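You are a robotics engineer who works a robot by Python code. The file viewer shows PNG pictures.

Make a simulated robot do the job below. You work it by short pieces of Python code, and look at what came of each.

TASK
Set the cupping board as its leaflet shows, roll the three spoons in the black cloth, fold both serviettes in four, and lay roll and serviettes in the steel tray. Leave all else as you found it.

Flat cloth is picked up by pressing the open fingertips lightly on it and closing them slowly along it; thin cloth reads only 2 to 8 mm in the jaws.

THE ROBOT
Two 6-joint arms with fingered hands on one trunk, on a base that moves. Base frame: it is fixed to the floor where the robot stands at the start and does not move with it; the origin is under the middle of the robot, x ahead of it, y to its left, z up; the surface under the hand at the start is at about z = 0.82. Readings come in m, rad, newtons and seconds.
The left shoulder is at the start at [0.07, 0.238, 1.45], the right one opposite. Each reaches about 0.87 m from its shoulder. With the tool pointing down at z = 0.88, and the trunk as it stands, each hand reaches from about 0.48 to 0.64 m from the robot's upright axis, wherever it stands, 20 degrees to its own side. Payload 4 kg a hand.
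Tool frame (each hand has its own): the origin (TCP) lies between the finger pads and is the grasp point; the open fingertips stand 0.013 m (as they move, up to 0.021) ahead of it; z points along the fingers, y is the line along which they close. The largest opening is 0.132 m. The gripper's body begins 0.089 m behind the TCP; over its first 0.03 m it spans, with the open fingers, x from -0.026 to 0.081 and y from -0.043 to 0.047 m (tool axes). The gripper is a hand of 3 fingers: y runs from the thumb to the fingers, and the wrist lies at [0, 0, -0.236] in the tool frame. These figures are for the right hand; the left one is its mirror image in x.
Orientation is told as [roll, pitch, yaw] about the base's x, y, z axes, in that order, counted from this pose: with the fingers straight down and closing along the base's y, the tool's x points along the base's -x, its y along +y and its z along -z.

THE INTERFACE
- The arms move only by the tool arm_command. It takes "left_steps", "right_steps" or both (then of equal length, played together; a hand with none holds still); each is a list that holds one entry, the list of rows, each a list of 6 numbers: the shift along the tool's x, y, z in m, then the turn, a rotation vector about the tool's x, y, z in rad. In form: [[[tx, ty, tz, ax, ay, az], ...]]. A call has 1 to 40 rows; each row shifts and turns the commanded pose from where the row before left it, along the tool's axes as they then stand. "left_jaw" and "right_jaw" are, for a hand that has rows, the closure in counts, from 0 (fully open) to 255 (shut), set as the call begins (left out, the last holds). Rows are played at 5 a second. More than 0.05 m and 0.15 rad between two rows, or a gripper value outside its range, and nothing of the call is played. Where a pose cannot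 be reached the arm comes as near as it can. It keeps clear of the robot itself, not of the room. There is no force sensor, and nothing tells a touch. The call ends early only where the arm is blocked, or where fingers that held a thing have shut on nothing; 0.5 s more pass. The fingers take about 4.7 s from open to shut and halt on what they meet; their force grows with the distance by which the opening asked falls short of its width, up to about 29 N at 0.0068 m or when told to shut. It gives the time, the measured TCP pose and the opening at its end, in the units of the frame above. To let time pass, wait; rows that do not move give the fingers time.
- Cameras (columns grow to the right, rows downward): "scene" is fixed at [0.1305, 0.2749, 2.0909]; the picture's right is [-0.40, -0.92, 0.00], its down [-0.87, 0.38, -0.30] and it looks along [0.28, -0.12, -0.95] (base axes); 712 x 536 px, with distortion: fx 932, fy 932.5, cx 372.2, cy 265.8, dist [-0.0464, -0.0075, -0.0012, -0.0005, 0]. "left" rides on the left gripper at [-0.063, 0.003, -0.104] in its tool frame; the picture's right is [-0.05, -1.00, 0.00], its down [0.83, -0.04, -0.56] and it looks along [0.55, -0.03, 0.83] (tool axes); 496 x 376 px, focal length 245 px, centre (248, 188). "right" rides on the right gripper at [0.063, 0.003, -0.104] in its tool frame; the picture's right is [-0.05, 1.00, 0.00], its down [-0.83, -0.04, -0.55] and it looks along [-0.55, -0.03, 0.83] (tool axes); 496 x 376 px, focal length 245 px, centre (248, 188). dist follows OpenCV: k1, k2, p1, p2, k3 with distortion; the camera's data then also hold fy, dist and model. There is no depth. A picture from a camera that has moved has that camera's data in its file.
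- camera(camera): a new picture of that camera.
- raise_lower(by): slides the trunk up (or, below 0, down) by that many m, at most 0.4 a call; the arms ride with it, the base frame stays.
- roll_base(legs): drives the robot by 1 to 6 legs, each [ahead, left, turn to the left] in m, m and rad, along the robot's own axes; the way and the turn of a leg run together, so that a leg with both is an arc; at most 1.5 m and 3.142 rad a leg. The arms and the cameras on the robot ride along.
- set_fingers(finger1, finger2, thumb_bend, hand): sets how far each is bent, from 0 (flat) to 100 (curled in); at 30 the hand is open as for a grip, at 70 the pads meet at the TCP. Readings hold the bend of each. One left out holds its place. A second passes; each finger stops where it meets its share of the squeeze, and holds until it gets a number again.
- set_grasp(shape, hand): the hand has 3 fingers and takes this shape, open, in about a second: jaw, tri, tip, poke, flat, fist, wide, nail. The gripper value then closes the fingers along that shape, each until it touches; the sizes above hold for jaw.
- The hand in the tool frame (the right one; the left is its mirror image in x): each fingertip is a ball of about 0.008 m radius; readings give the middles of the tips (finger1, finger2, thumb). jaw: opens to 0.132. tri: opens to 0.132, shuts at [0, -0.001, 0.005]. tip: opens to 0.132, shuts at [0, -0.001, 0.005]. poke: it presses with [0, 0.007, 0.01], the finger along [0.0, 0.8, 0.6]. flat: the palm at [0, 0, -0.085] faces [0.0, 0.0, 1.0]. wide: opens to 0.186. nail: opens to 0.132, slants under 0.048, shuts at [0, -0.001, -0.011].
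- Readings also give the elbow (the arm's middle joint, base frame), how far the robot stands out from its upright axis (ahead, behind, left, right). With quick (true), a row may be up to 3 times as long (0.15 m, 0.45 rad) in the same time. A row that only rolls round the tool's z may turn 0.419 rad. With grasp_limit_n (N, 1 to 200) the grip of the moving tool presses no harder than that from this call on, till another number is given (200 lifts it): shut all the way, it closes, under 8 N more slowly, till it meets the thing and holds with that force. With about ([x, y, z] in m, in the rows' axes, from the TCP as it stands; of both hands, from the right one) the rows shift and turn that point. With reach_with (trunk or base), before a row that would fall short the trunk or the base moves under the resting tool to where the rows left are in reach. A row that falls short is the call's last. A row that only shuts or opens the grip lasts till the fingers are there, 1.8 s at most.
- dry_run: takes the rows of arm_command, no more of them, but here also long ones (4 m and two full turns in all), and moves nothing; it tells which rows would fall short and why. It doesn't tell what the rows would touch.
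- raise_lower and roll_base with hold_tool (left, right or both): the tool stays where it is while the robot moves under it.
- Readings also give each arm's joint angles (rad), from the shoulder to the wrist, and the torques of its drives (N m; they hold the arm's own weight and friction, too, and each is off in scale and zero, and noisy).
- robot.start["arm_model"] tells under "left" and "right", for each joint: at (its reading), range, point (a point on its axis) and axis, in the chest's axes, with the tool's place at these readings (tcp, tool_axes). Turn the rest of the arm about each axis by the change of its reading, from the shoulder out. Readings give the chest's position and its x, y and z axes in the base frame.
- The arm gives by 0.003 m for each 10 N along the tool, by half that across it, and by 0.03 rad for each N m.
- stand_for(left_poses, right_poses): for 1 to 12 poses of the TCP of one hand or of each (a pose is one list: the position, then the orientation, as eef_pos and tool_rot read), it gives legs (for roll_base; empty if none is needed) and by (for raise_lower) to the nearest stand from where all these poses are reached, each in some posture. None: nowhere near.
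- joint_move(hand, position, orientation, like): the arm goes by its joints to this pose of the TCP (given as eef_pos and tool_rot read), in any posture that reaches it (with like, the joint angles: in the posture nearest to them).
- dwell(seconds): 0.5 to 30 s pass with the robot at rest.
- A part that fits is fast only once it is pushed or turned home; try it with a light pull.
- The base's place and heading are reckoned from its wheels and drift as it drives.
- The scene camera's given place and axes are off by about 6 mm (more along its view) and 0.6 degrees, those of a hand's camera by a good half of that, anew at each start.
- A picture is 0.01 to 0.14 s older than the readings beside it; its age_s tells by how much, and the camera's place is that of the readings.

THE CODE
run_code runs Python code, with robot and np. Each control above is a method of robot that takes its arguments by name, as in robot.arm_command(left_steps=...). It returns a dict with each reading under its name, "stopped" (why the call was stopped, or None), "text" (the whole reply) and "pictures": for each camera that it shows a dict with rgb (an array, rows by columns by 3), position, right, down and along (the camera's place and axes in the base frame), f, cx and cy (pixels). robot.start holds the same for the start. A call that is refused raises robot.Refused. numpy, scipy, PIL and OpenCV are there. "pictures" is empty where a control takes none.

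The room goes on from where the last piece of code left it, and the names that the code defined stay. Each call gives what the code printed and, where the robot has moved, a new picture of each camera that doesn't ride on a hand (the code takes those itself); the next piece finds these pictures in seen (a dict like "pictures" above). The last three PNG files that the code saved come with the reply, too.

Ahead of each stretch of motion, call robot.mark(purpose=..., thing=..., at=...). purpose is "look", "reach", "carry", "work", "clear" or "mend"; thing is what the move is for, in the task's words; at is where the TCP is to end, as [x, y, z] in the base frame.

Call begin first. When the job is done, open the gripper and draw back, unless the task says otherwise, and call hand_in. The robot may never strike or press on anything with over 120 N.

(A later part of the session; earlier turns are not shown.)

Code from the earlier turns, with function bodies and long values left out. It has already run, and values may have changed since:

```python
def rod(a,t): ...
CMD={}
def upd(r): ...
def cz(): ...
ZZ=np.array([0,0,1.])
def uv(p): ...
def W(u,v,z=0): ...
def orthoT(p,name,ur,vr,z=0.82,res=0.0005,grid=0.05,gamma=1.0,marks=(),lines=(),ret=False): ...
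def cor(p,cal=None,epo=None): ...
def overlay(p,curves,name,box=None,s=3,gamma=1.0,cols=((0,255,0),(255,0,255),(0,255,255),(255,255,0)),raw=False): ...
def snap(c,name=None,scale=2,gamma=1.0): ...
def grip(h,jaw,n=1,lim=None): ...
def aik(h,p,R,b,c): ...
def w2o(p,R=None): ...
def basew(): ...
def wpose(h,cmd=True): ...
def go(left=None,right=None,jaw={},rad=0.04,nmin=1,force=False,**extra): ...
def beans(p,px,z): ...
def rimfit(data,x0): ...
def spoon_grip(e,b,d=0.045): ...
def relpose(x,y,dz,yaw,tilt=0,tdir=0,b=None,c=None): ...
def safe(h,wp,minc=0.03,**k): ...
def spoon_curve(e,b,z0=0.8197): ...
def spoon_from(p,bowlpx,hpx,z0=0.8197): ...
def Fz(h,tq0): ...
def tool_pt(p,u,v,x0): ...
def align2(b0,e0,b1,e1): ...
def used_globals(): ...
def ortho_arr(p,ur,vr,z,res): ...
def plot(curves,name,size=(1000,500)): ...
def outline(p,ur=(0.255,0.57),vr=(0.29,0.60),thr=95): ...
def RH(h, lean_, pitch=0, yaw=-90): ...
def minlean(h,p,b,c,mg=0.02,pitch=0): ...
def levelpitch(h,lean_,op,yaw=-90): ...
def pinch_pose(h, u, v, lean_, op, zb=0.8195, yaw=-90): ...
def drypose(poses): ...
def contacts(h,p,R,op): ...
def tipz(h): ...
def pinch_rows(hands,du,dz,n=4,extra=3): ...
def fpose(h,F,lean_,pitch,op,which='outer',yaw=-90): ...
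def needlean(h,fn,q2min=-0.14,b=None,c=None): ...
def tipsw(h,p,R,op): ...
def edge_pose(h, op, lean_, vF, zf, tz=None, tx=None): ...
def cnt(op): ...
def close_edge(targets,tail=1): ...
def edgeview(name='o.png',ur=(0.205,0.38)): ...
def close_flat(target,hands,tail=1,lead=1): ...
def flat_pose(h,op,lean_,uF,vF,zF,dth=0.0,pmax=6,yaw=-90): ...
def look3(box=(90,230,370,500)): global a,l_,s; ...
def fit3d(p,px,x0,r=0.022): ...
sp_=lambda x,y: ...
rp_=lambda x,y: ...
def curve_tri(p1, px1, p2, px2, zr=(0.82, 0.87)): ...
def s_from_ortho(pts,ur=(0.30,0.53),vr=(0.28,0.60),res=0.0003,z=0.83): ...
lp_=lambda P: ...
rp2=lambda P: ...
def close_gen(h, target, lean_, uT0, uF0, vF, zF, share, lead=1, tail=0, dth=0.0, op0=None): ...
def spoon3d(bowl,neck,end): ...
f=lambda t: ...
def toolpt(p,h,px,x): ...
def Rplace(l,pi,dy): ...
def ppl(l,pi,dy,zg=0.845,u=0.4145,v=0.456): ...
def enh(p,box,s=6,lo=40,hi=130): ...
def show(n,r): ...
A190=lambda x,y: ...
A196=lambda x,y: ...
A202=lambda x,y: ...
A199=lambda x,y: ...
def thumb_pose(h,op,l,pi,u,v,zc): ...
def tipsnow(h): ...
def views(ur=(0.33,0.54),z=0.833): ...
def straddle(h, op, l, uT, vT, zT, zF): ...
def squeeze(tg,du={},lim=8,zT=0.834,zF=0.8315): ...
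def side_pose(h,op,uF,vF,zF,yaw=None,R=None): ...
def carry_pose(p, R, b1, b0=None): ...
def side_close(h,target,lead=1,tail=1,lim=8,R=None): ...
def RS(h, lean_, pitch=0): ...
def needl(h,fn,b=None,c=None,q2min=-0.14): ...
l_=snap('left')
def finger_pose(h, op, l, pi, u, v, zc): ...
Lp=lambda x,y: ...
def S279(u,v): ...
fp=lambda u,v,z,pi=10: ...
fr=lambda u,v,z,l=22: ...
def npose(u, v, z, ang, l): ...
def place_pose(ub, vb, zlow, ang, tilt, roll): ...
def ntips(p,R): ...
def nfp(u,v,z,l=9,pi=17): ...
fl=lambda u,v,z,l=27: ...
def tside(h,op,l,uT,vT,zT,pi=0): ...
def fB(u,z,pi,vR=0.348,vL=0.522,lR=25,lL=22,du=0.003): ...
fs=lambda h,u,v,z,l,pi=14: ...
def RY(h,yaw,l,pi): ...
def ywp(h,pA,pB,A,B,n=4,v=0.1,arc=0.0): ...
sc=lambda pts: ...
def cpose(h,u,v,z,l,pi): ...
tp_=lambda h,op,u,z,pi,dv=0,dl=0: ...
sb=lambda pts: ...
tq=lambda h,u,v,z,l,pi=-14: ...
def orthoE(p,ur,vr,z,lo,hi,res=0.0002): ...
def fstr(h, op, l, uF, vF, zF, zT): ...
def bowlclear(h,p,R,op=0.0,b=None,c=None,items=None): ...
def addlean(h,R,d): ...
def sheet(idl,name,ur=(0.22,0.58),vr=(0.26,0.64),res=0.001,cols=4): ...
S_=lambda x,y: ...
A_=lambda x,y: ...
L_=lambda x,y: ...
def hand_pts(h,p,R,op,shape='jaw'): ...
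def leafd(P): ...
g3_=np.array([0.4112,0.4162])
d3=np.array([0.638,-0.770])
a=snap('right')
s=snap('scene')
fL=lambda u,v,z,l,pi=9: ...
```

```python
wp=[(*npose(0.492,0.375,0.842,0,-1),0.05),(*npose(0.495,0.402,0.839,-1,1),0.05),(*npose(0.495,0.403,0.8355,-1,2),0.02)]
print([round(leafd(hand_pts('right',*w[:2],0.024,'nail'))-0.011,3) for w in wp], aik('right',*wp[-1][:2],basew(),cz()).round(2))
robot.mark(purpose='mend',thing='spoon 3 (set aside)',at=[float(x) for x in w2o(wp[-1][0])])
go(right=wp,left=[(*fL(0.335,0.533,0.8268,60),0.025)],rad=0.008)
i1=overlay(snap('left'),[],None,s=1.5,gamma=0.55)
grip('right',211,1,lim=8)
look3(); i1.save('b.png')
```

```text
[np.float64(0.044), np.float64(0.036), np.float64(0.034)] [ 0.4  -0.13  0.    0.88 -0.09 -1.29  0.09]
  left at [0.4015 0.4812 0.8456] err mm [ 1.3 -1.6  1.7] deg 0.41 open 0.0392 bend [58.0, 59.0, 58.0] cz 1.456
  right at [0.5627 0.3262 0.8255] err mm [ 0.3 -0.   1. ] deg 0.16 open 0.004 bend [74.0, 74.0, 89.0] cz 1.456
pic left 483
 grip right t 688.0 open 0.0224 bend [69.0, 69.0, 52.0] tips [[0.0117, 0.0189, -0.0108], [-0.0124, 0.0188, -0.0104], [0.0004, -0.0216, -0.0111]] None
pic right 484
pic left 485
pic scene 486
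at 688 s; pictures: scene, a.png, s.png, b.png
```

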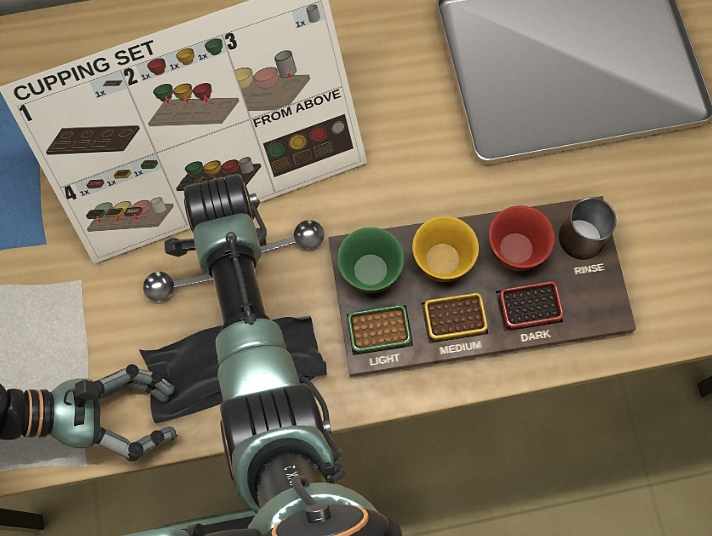

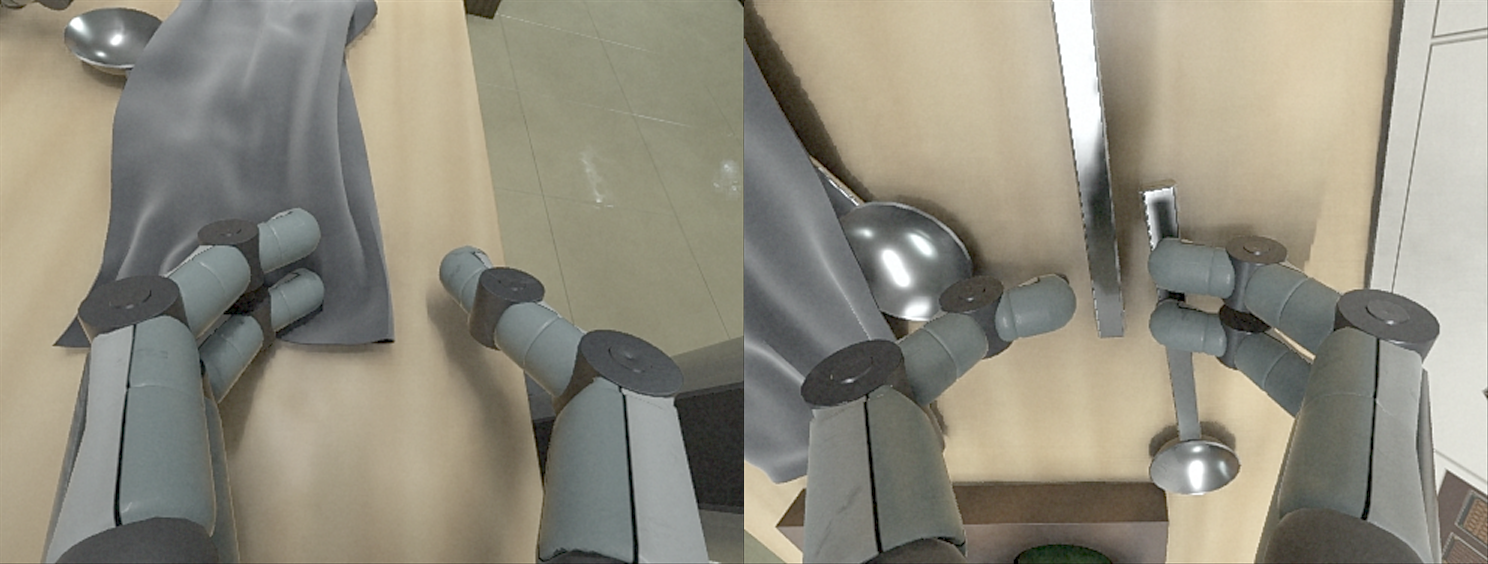

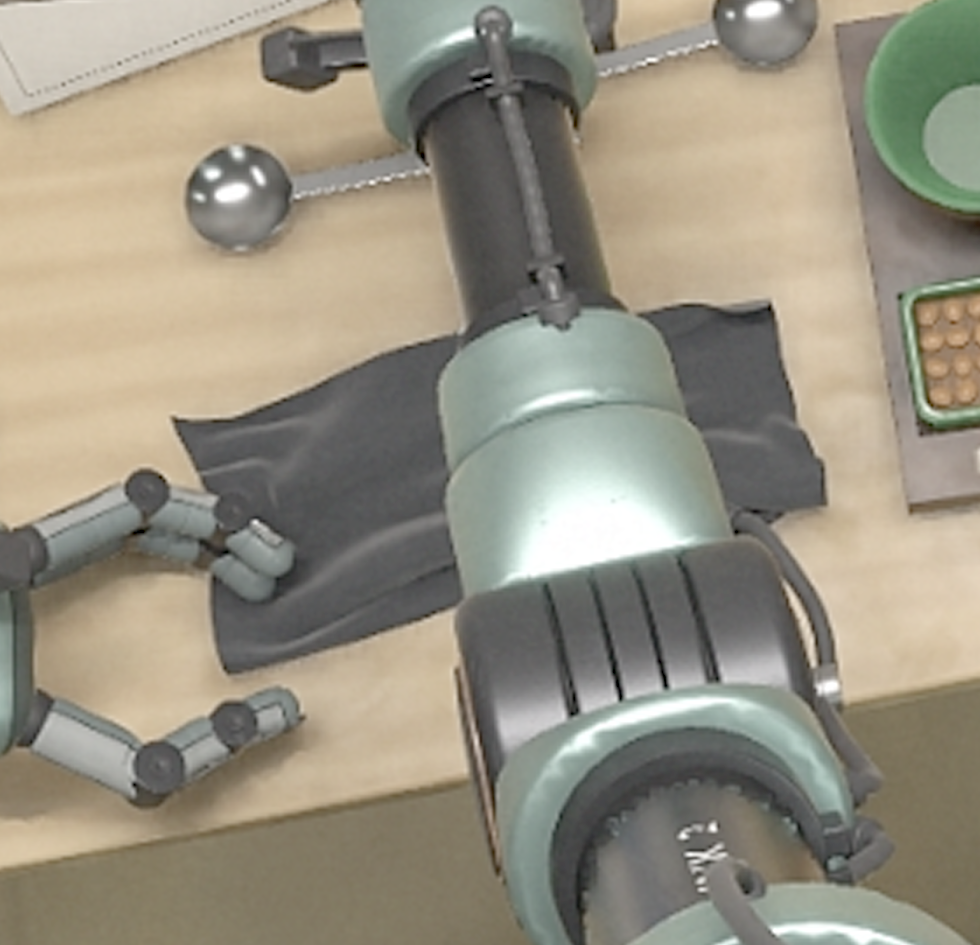

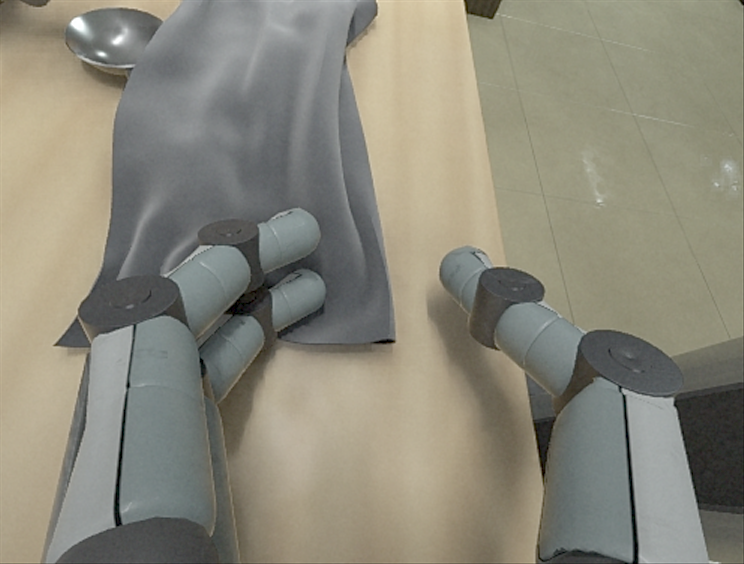

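```python
orthoT(cor(a),'s.png',(0.37,0.55),(0.33,0.50),z=0.830,res=0.00018,grid=0.01,gamma=0.5)
def two_pose(u,v,z,ang,pi=10,op=0.132,l=0):
    R=rod(ZZ,np.radians(ang))@RH('right',l,pi); T=tipsw('right',np.zeros(3),R,op); return W(u,v,z)-(T[0]+T[1])/2,R
for P_ in ((0.425,0.40,0.87,30),(0.425,0.40,0.833,30),(0.463,0.325,0.833,0)):
    p,R=two_pose(*P_); print(uv(p),aik('right',p,R,basew(),cz()).round(2),[np.round([*uv(t),t[2]],3) for t in tipsw('right',p,R,0.132)],bowlclear('right',p,R,0.132))
```

```text
[0.3626 0.364 ] [ 0.01 -0.18  0.    1.59 -0.27 -1.75 -0.54] [array([0.419, 0.41 , 0.87 ]), array([0.431, 0.39 , 0.87 ]), array([0.298, 0.327, 0.897])] (0.109, 'hand')
[0.3626 0.364 ] [ 0.02 -0.16  0.    1.45 -0.24 -1.63 -0.5 ] [array([0.419, 0.41 , 0.833]), array([0.431, 0.39 , 0.833]), array([0.298, 0.327, 0.86 ])] (0.09, 'hand')
[0.391 0.325] [ 0.13 -0.    0.    1.34 -0.   -1.65  0.  ] [array([0.463, 0.337, 0.833]), array([0.463, 0.313, 0.833]), array([0.316, 0.325, 0.86 ])] (0.034, 'f1')
at 688 s; pictures: s.png
```

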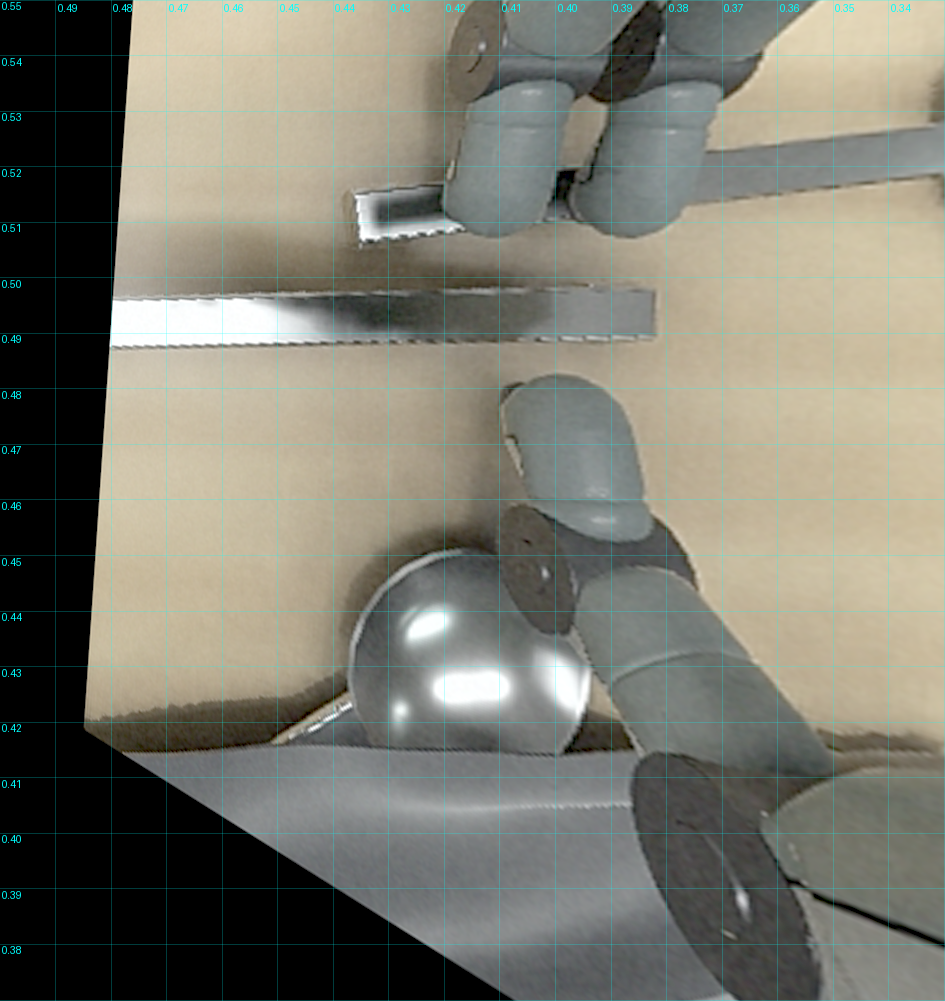

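```python
P0=dict(u=0.431,v=0.4155,ang=10,pi=8,l=8)
p,R=two_pose(z=0.865,**P0); print(aik('right',p,R,basew(),cz()).round(2),aik('right',*two_pose(z=0.831,**P0),basew(),cz()).round(2))
robot.mark(purpose='mend',thing='spoon 2 (draw it out of the cloth)',at=[float(x) for x in w2o(two_pose(z=0.831,**P0)[0])])
wp=[(*npose(0.493,0.402,0.858,-1,3),0.06),(p,R,0.15)]
go(right=wp,rad=0.012)
r=upd(robot.set_grasp(shape='jaw',hand='right')); CMD.pop('right',None)
go(right=[(*two_pose(z=0.8355,**P0),0.04)])
print(tipsnow('right'))
look3()
```

```text
[ 0.01 -0.15  0.    1.56 -0.03 -1.74 -0.15] [ 0.03 -0.13  0.    1.44 -0.02 -1.63 -0.15]
  right at [0.4286 0.3477 0.8815] err mm [-0.1  0.5  1.3] deg 0.13 open 0.0227 bend [69.0, 68.0, 52.0] cz 1.456
  right at [0.4291 0.3473 0.853 ] err mm [0.4 0.1 2.3] deg 0.81 open 0.1318 bend [30.0, 29.0, 30.0] cz 1.4561
[(np.float64(0.4293), np.float64(0.4272), np.float64(0.8377)), (np.float64(0.433), np.float64(0.4037), np.float64(0.8329)), (np.float64(0.286), np.float64(0.3896), np.float64(0.8577))]
pic right 487
pic left 488
pic scene 489
at 694 s; pictures: scene, a.png, s.png
```

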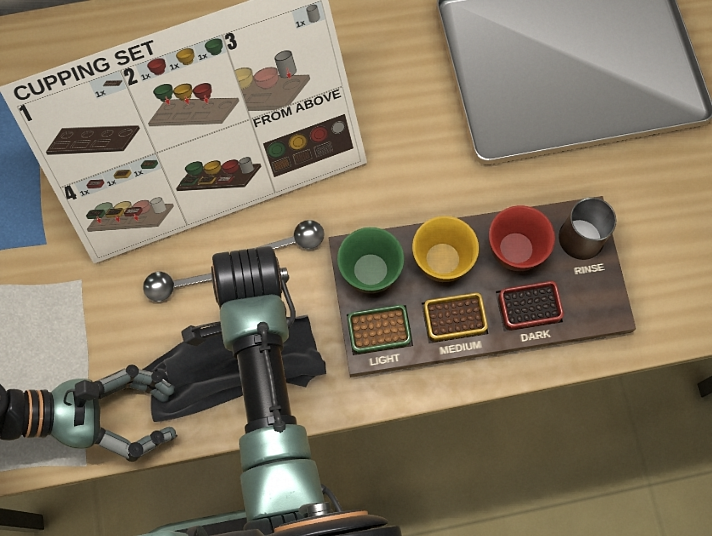

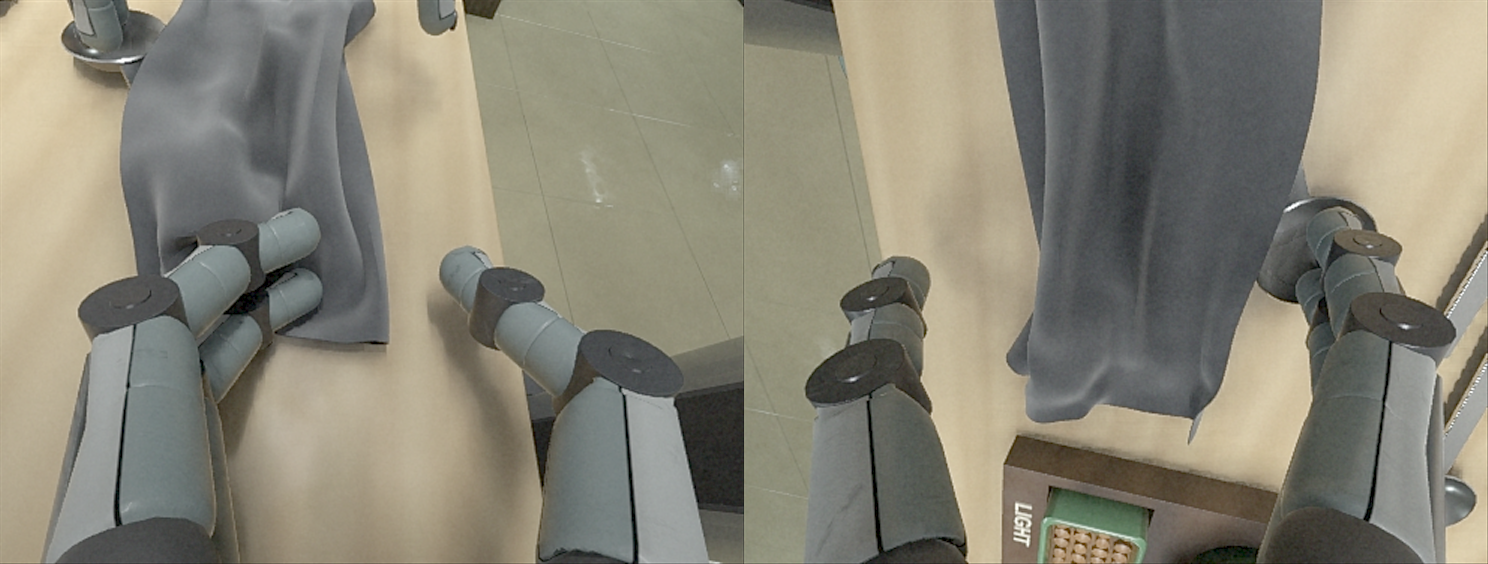

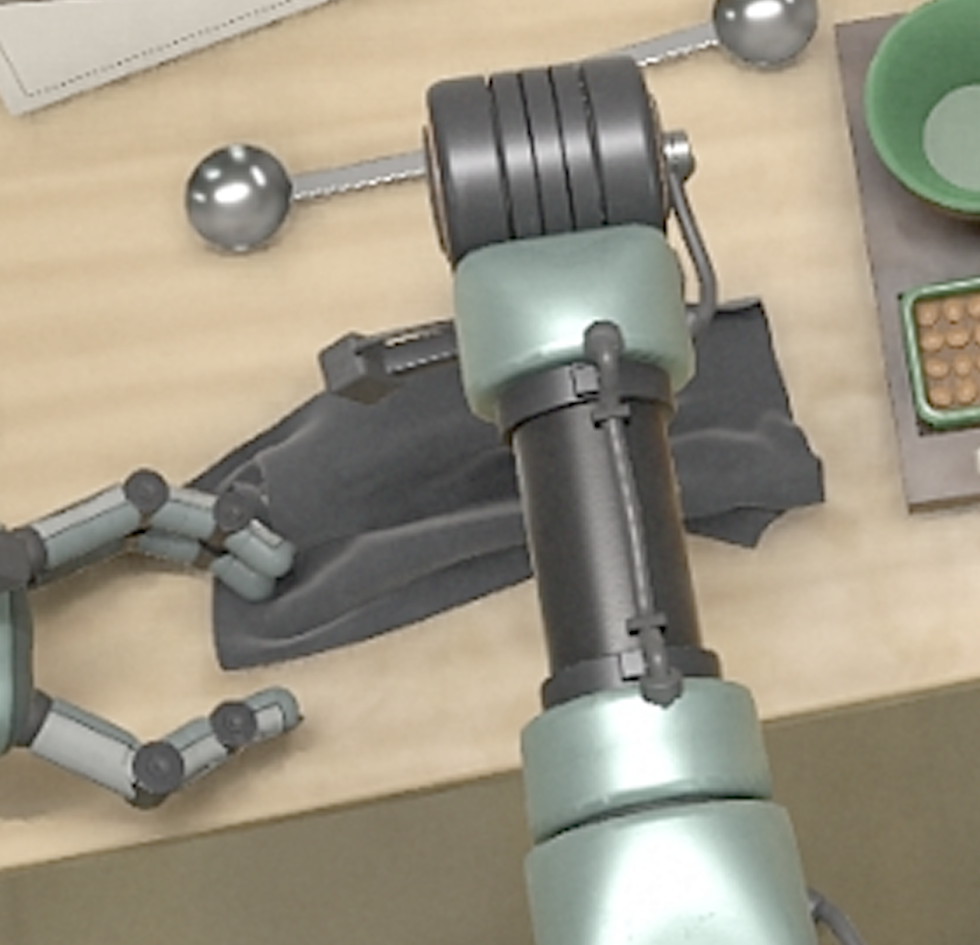

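```python
wp=[(*two_pose(0.455,0.377,0.8358,8,8,l=4),0.03),(*two_pose(0.463,0.345,0.836,0,8,l=2),0.03)]
go(right=wp,rad=0.015)
look3()
```

```text
right at [0.4501 0.2847 0.851 ] err mm [ 0.4 -0.9 -0.2] deg 0.23 open 0.132 bend [30.0, 30.0, 29.0] cz 1.4559
pic right 490
pic left 491
pic scene 492
at 700 s; pictures: scene, a.png, s.png
```

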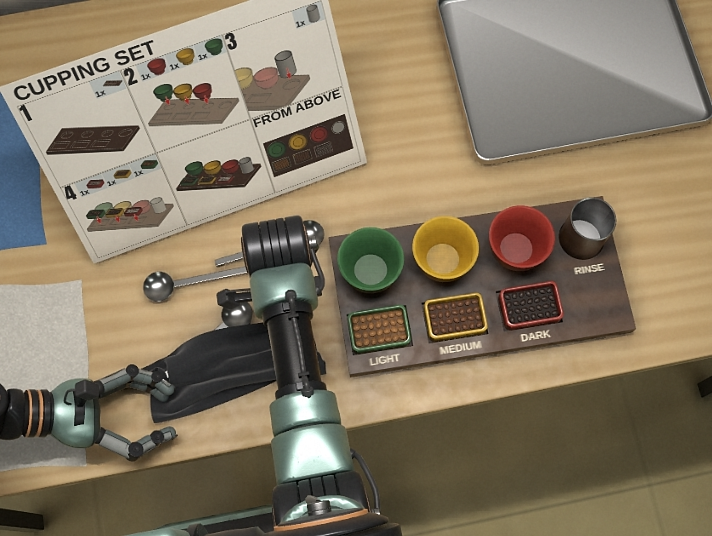

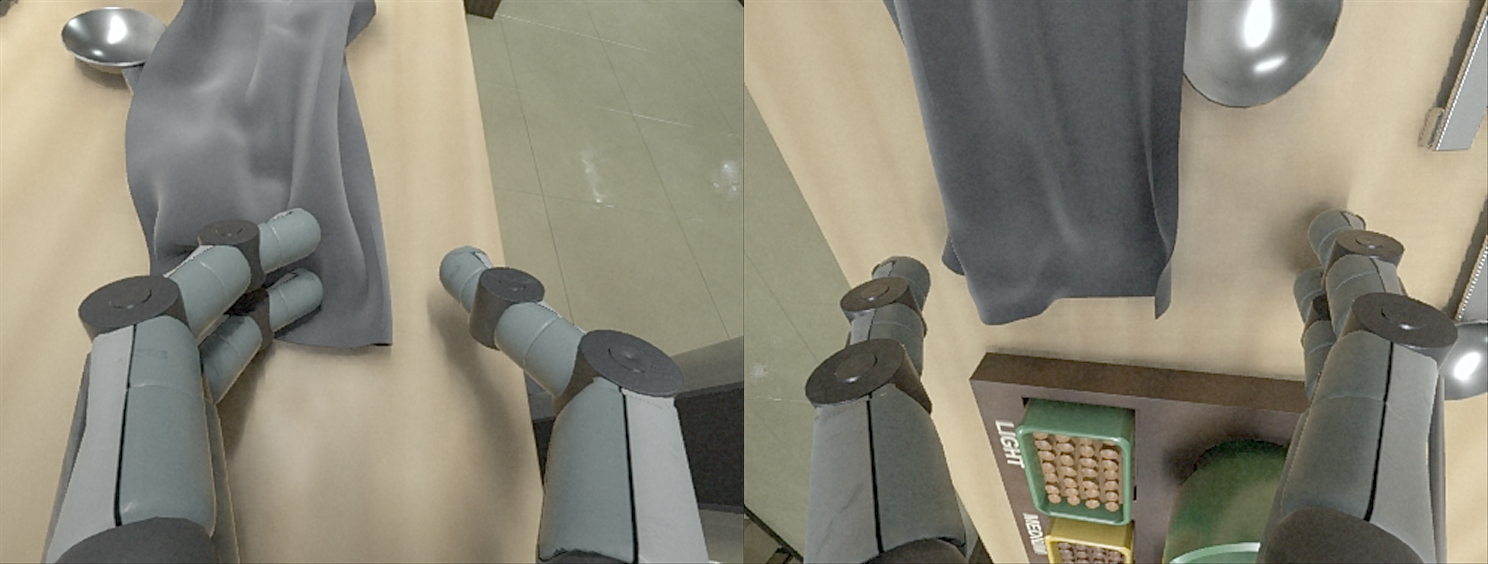

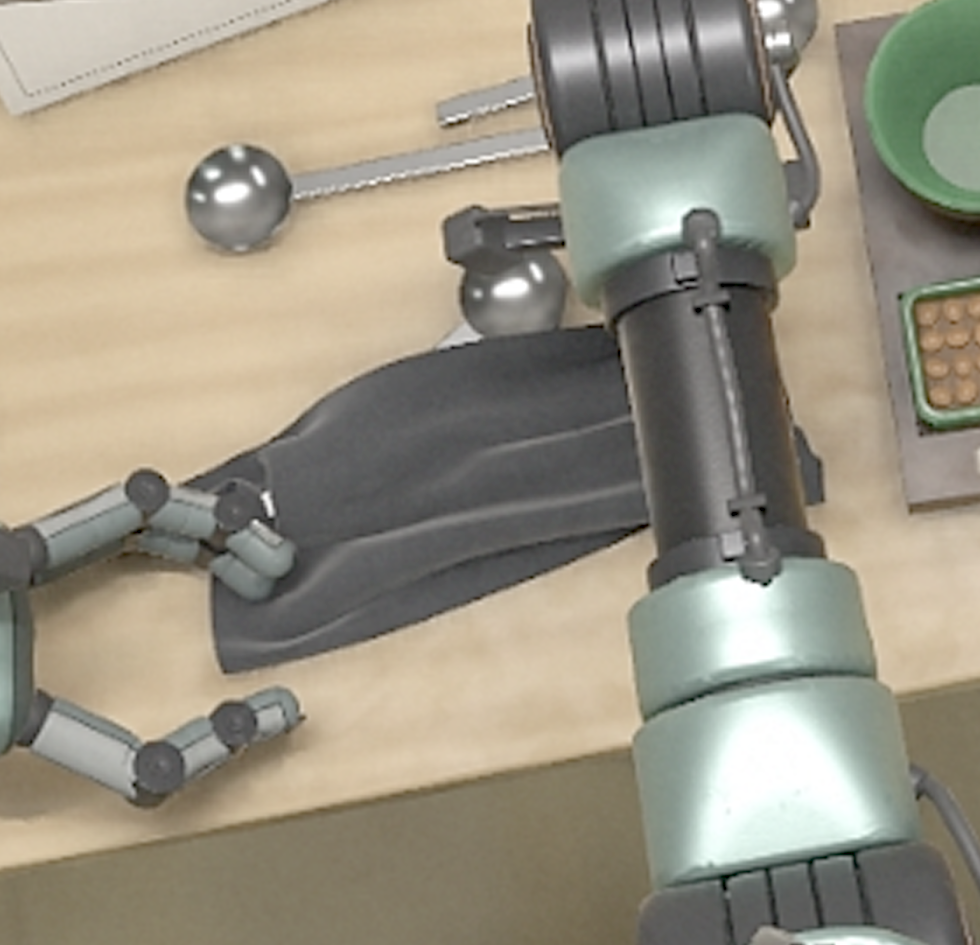

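```python
orthoT(cor(s),'s.png',(0.29,0.47),(0.37,0.60),z=0.832,res=0.0002,grid=0.01,gamma=0.5)
overlay(l_,[],'a.png',box=(20,0,290,260),s=4,gamma=0.55)
```

```text
at 700 s; pictures: s.png, a.png
```

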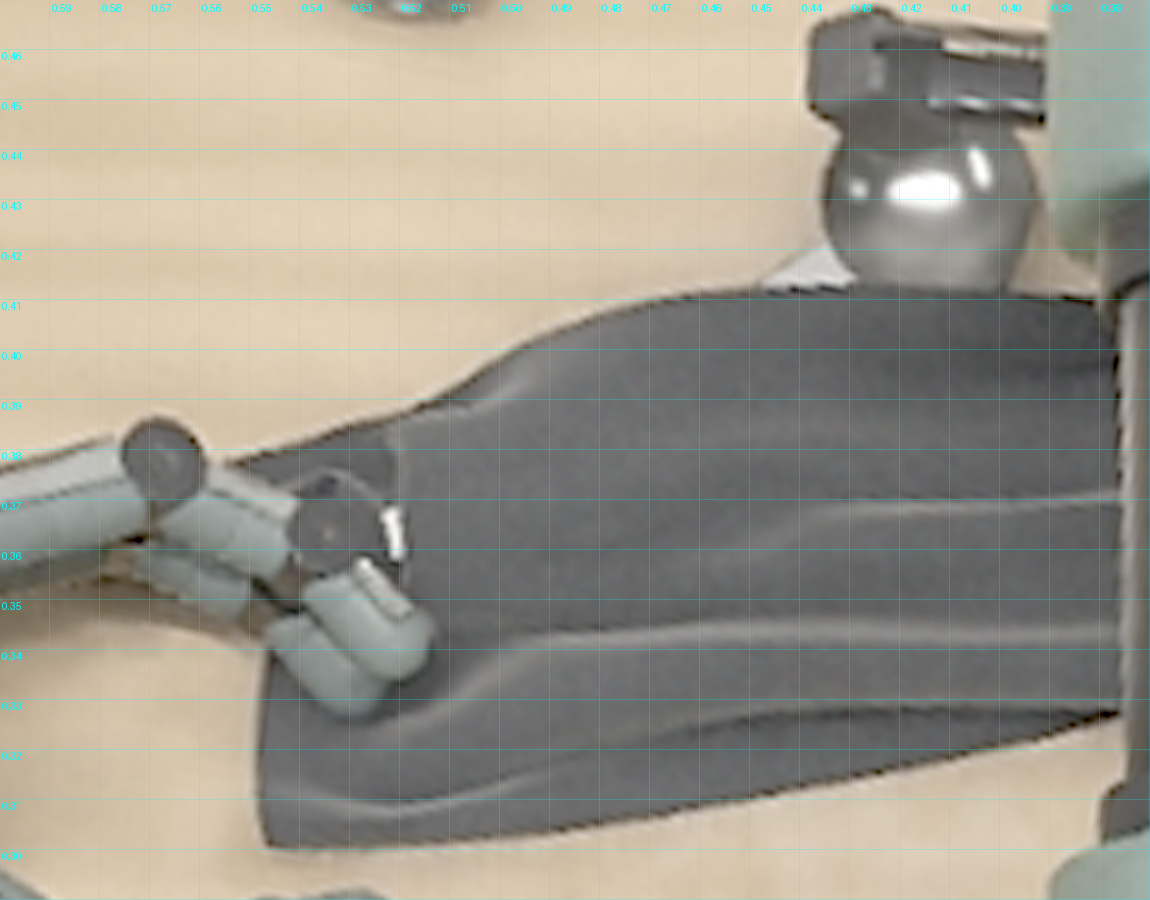

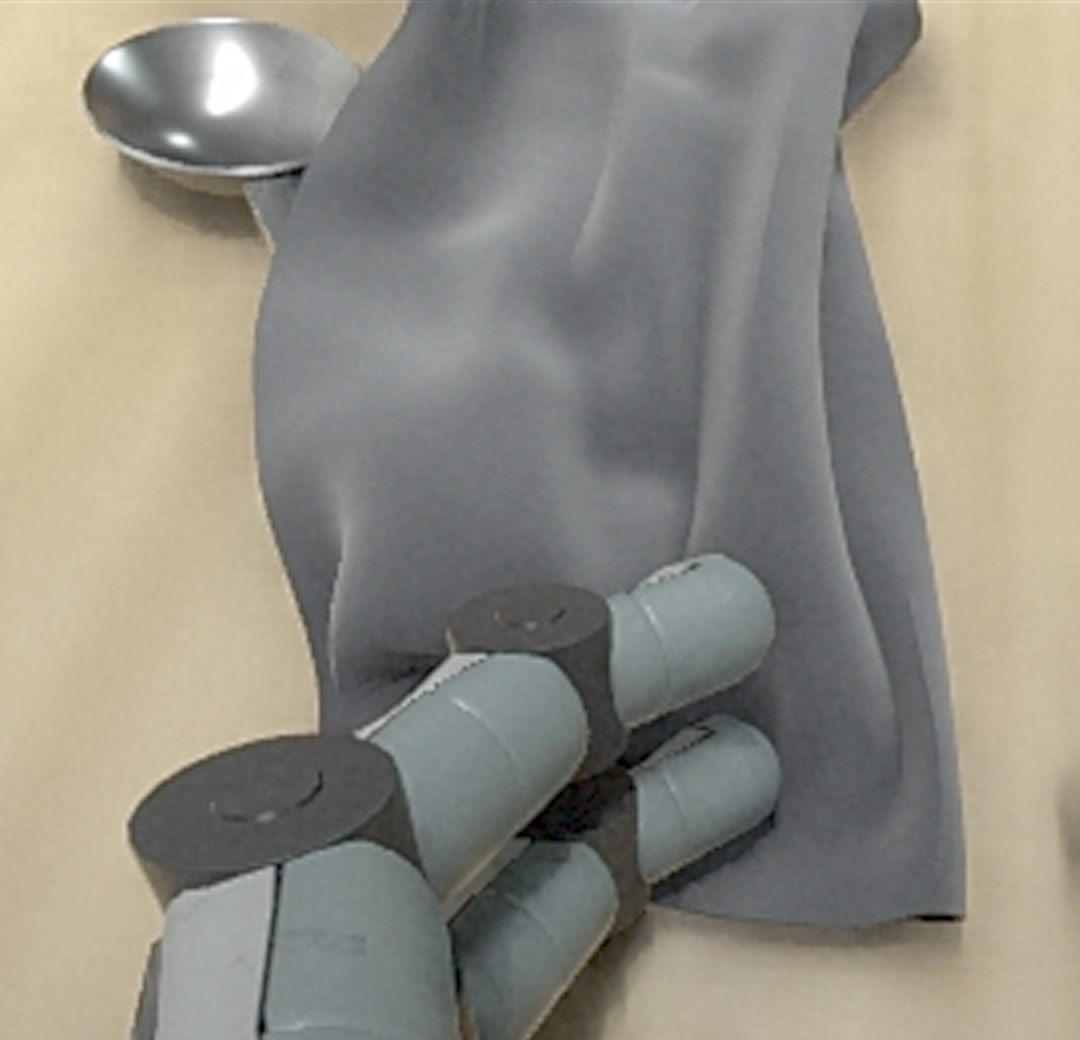

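```python
robot.mark(purpose='clear',thing='black cloth',at=[float(x) for x in w2o(fL(0.345,0.56,0.87,54)[0])])
go(left=[(*fL(0.335,0.537,0.84,60),0.04),(*fL(0.365,0.572,0.868,52),0.08)],rad=0.006)
look3()
orthoT(cor(s),'s.png',(0.29,0.47),(0.37,0.60),z=0.832,res=0.0002,grid=0.01,gamma=0.5)
overlay(l_,[],'a.png',box=(60,0,360,260),s=4,gamma=0.5)
```

```text
left at [0.4354 0.5134 0.8849] err mm [-0.4 -1.2  0.1] deg 0.18 open 0.04 bend [58.0, 58.0, 58.0] cz 1.4559
pic right 493
pic left 494
pic scene 495
at 702 s; pictures: scene, s.png, a.png
```

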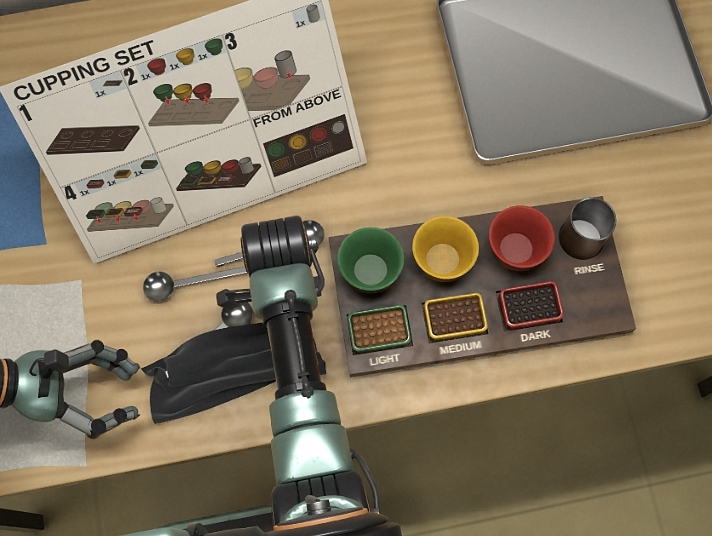

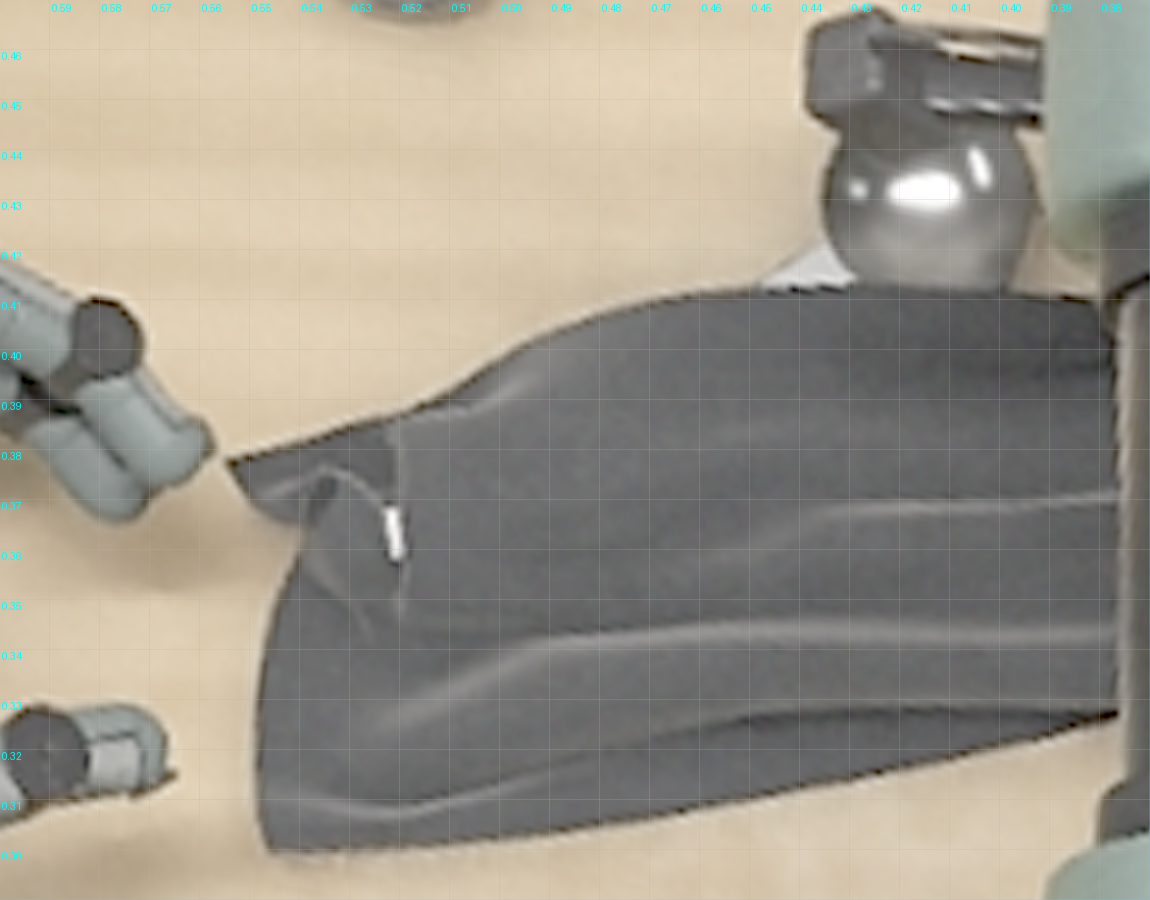

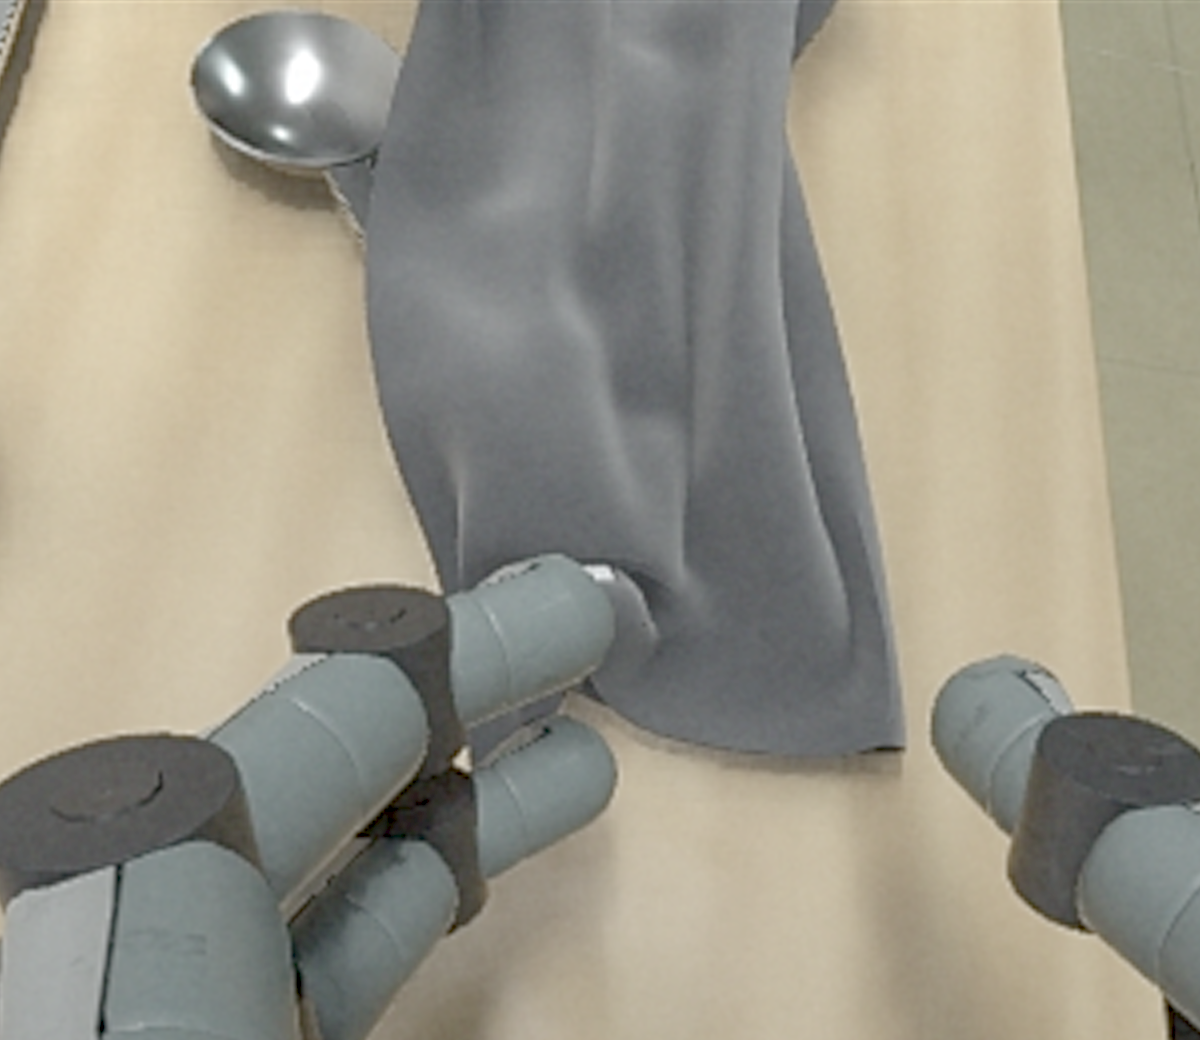

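```python
OT=0.07
tb=lambda u,v,z,l,pi=-13:thumb_pose('right',OT,l,pi,u,v,z)
for P_ in ((0.424,0.432,0.86),(0.392,0.436,0.829),(0.44,0.35,0.829),(0.39,0.44,0.829),(0.45,0.44,0.829)):
    print(P_,needl('right',lambda l:tb(*P_,l)))
wp=[(*two_pose(0.463,0.35,0.862,0,5,l=4),0.08),(*tb(0.425,0.428,0.868,15),0.07)]
print([round(leafd(hand_pts('right',*w[:2],0.11))-0.011,3) for w in wp])
safe('right',wp,op=0.09,minc=0.0)
wl=[(*fL(0.328,0.536,0.85,60),0.06),(*fL(0.326,0.535,0.8268,60),0.025)]
robot.mark(purpose='mend',thing='spoon 2 (push it out of the cloth)',at=[float(x) for x in w2o(tb(0.392,0.436,0.829,13)[0])])
go(right=wp,left=wl,jaw={'right':cnt(OT)},rad=0.012,nmin=13)
print(tipsnow('right')); look3()
```

```text
(0.424, 0.432, 0.86) 13.5
(0.392, 0.436, 0.829) 14.0
(0.44, 0.35, 0.829) 0.0
(0.39, 0.44, 0.829) 15.0
(0.45, 0.44, 0.829) 13.0
[np.float64(0.119), np.float64(0.063)]
right rows 10 margin 0.06 leaflet (0.06, 'f1', [0.467, 0.427])
  left at [0.3927 0.4847 0.8457] err mm [ 1.  -1.6  1.8] deg 0.17 open 0.0398 bend [58.0, 58.0, 58.0] cz 1.456
  right at [0.5384 0.3544 0.8811] err mm [-0.2  0.4 -0.8] deg 0.41 open 0.0697 bend [49.0, 49.0, 49.0] cz 1.456
[(np.float64(0.5084), np.float64(0.4398), np.float64(0.8902)), (np.float64(0.5106), np.float64(0.4172), np.float64(0.8837)), (np.float64(0.4253), np.float64(0.4273), np.float64(0.8682))]
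pic right 496
pic left 497
pic scene 498
at 705 s; pictures: scene, a.png, s.png
```

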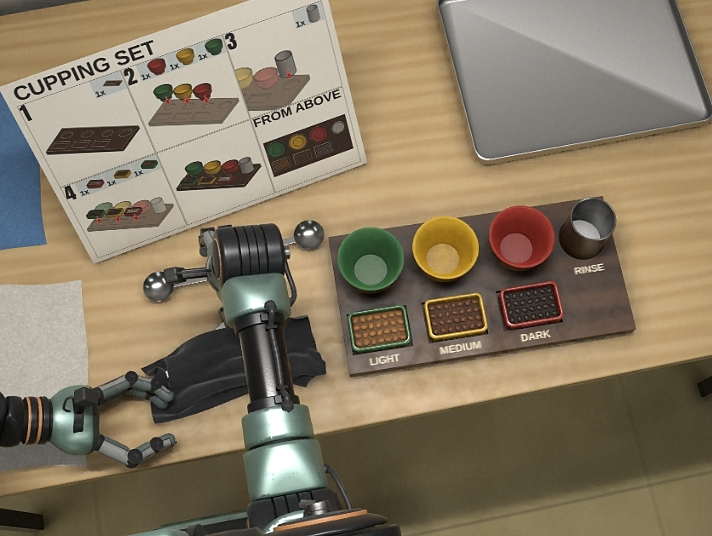

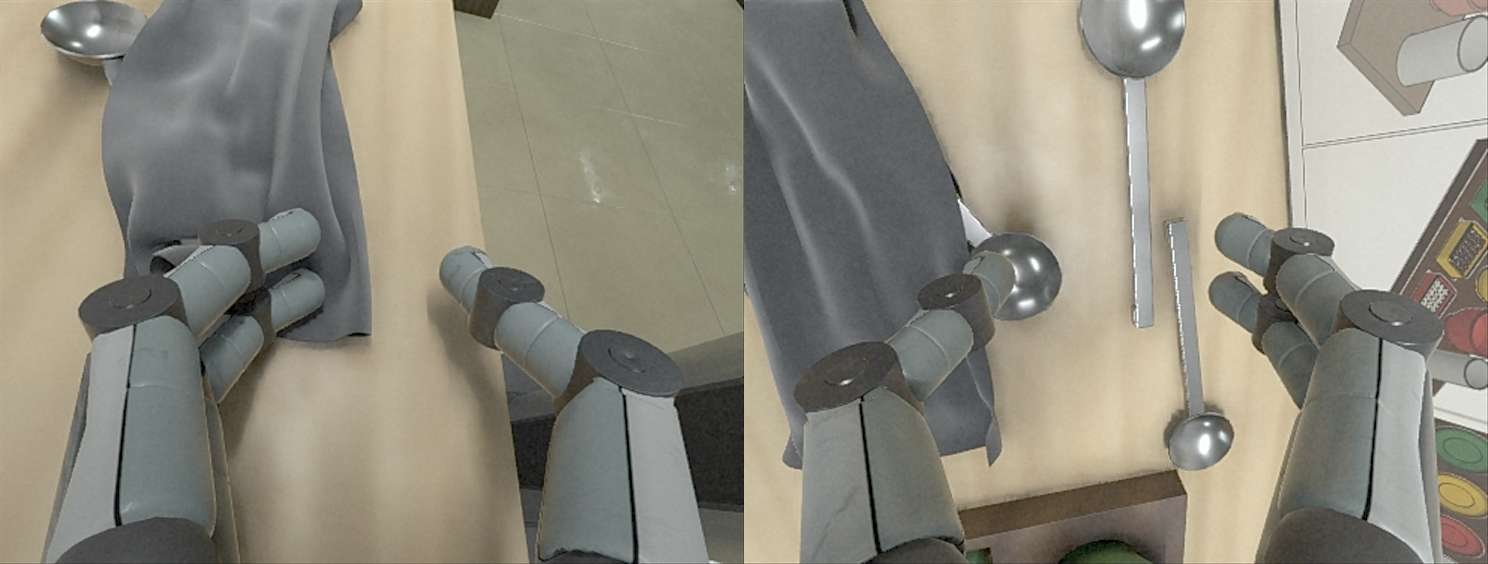

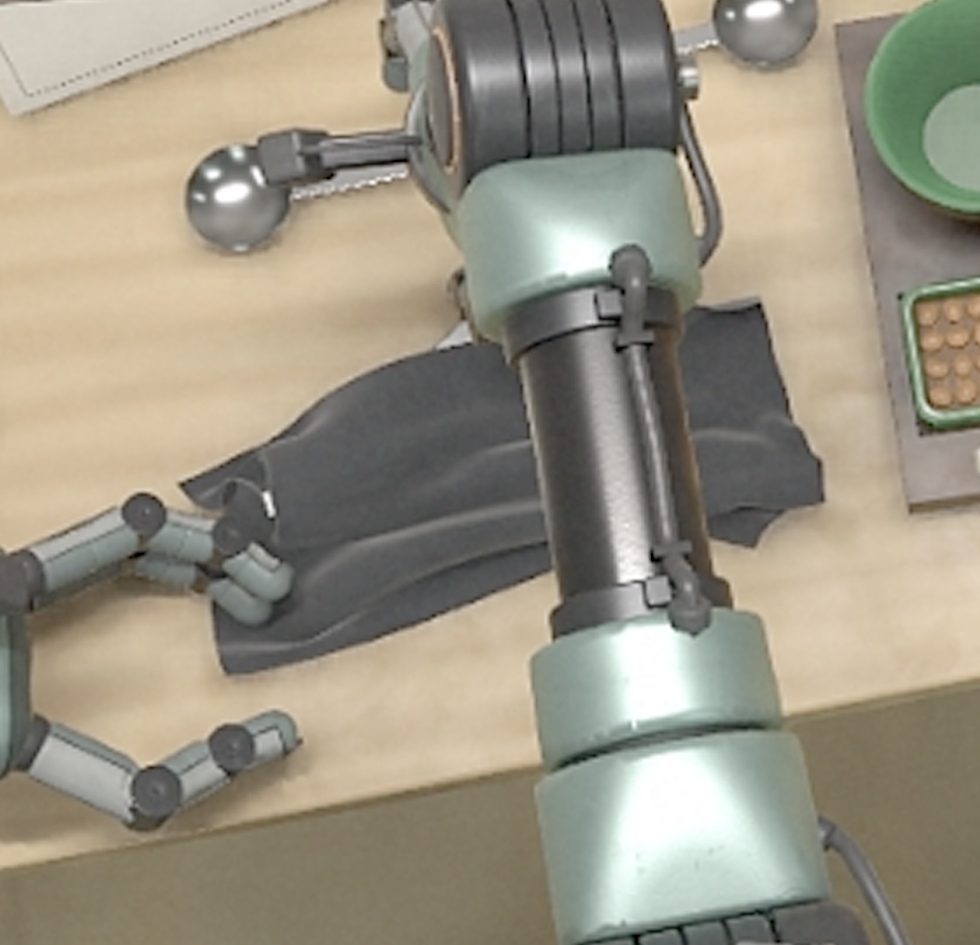

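```python
wp=[(*tb(0.428,0.433,0.8425,15),0.05),(*tb(0.384,0.432,0.8412,15),0.04),(*tb(0.392,0.432,0.8305,15),0.03),(*tb(0.404,0.431,0.830,14),0.03),(*tb(0.424,0.402,0.830,8),0.03)]
go(right=wp,rad=0.004)
print(tipsnow('right')); look3()
```

```text
right at [0.5333 0.3306 0.8449] err mm [-0.1  1.6  0.9] deg 0.38 open 0.0704 bend [49.0, 49.0, 48.0] cz 1.4559
[(np.float64(0.5078), np.float64(0.414), np.float64(0.8508)), (np.float64(0.5093), np.float64(0.3908), np.float64(0.847)), (np.float64(0.4223), np.float64(0.4018), np.float64(0.8299))]
pic right 499
pic left 500
pic scene 501
at 709 s; pictures: scene, a.png, s.png
```

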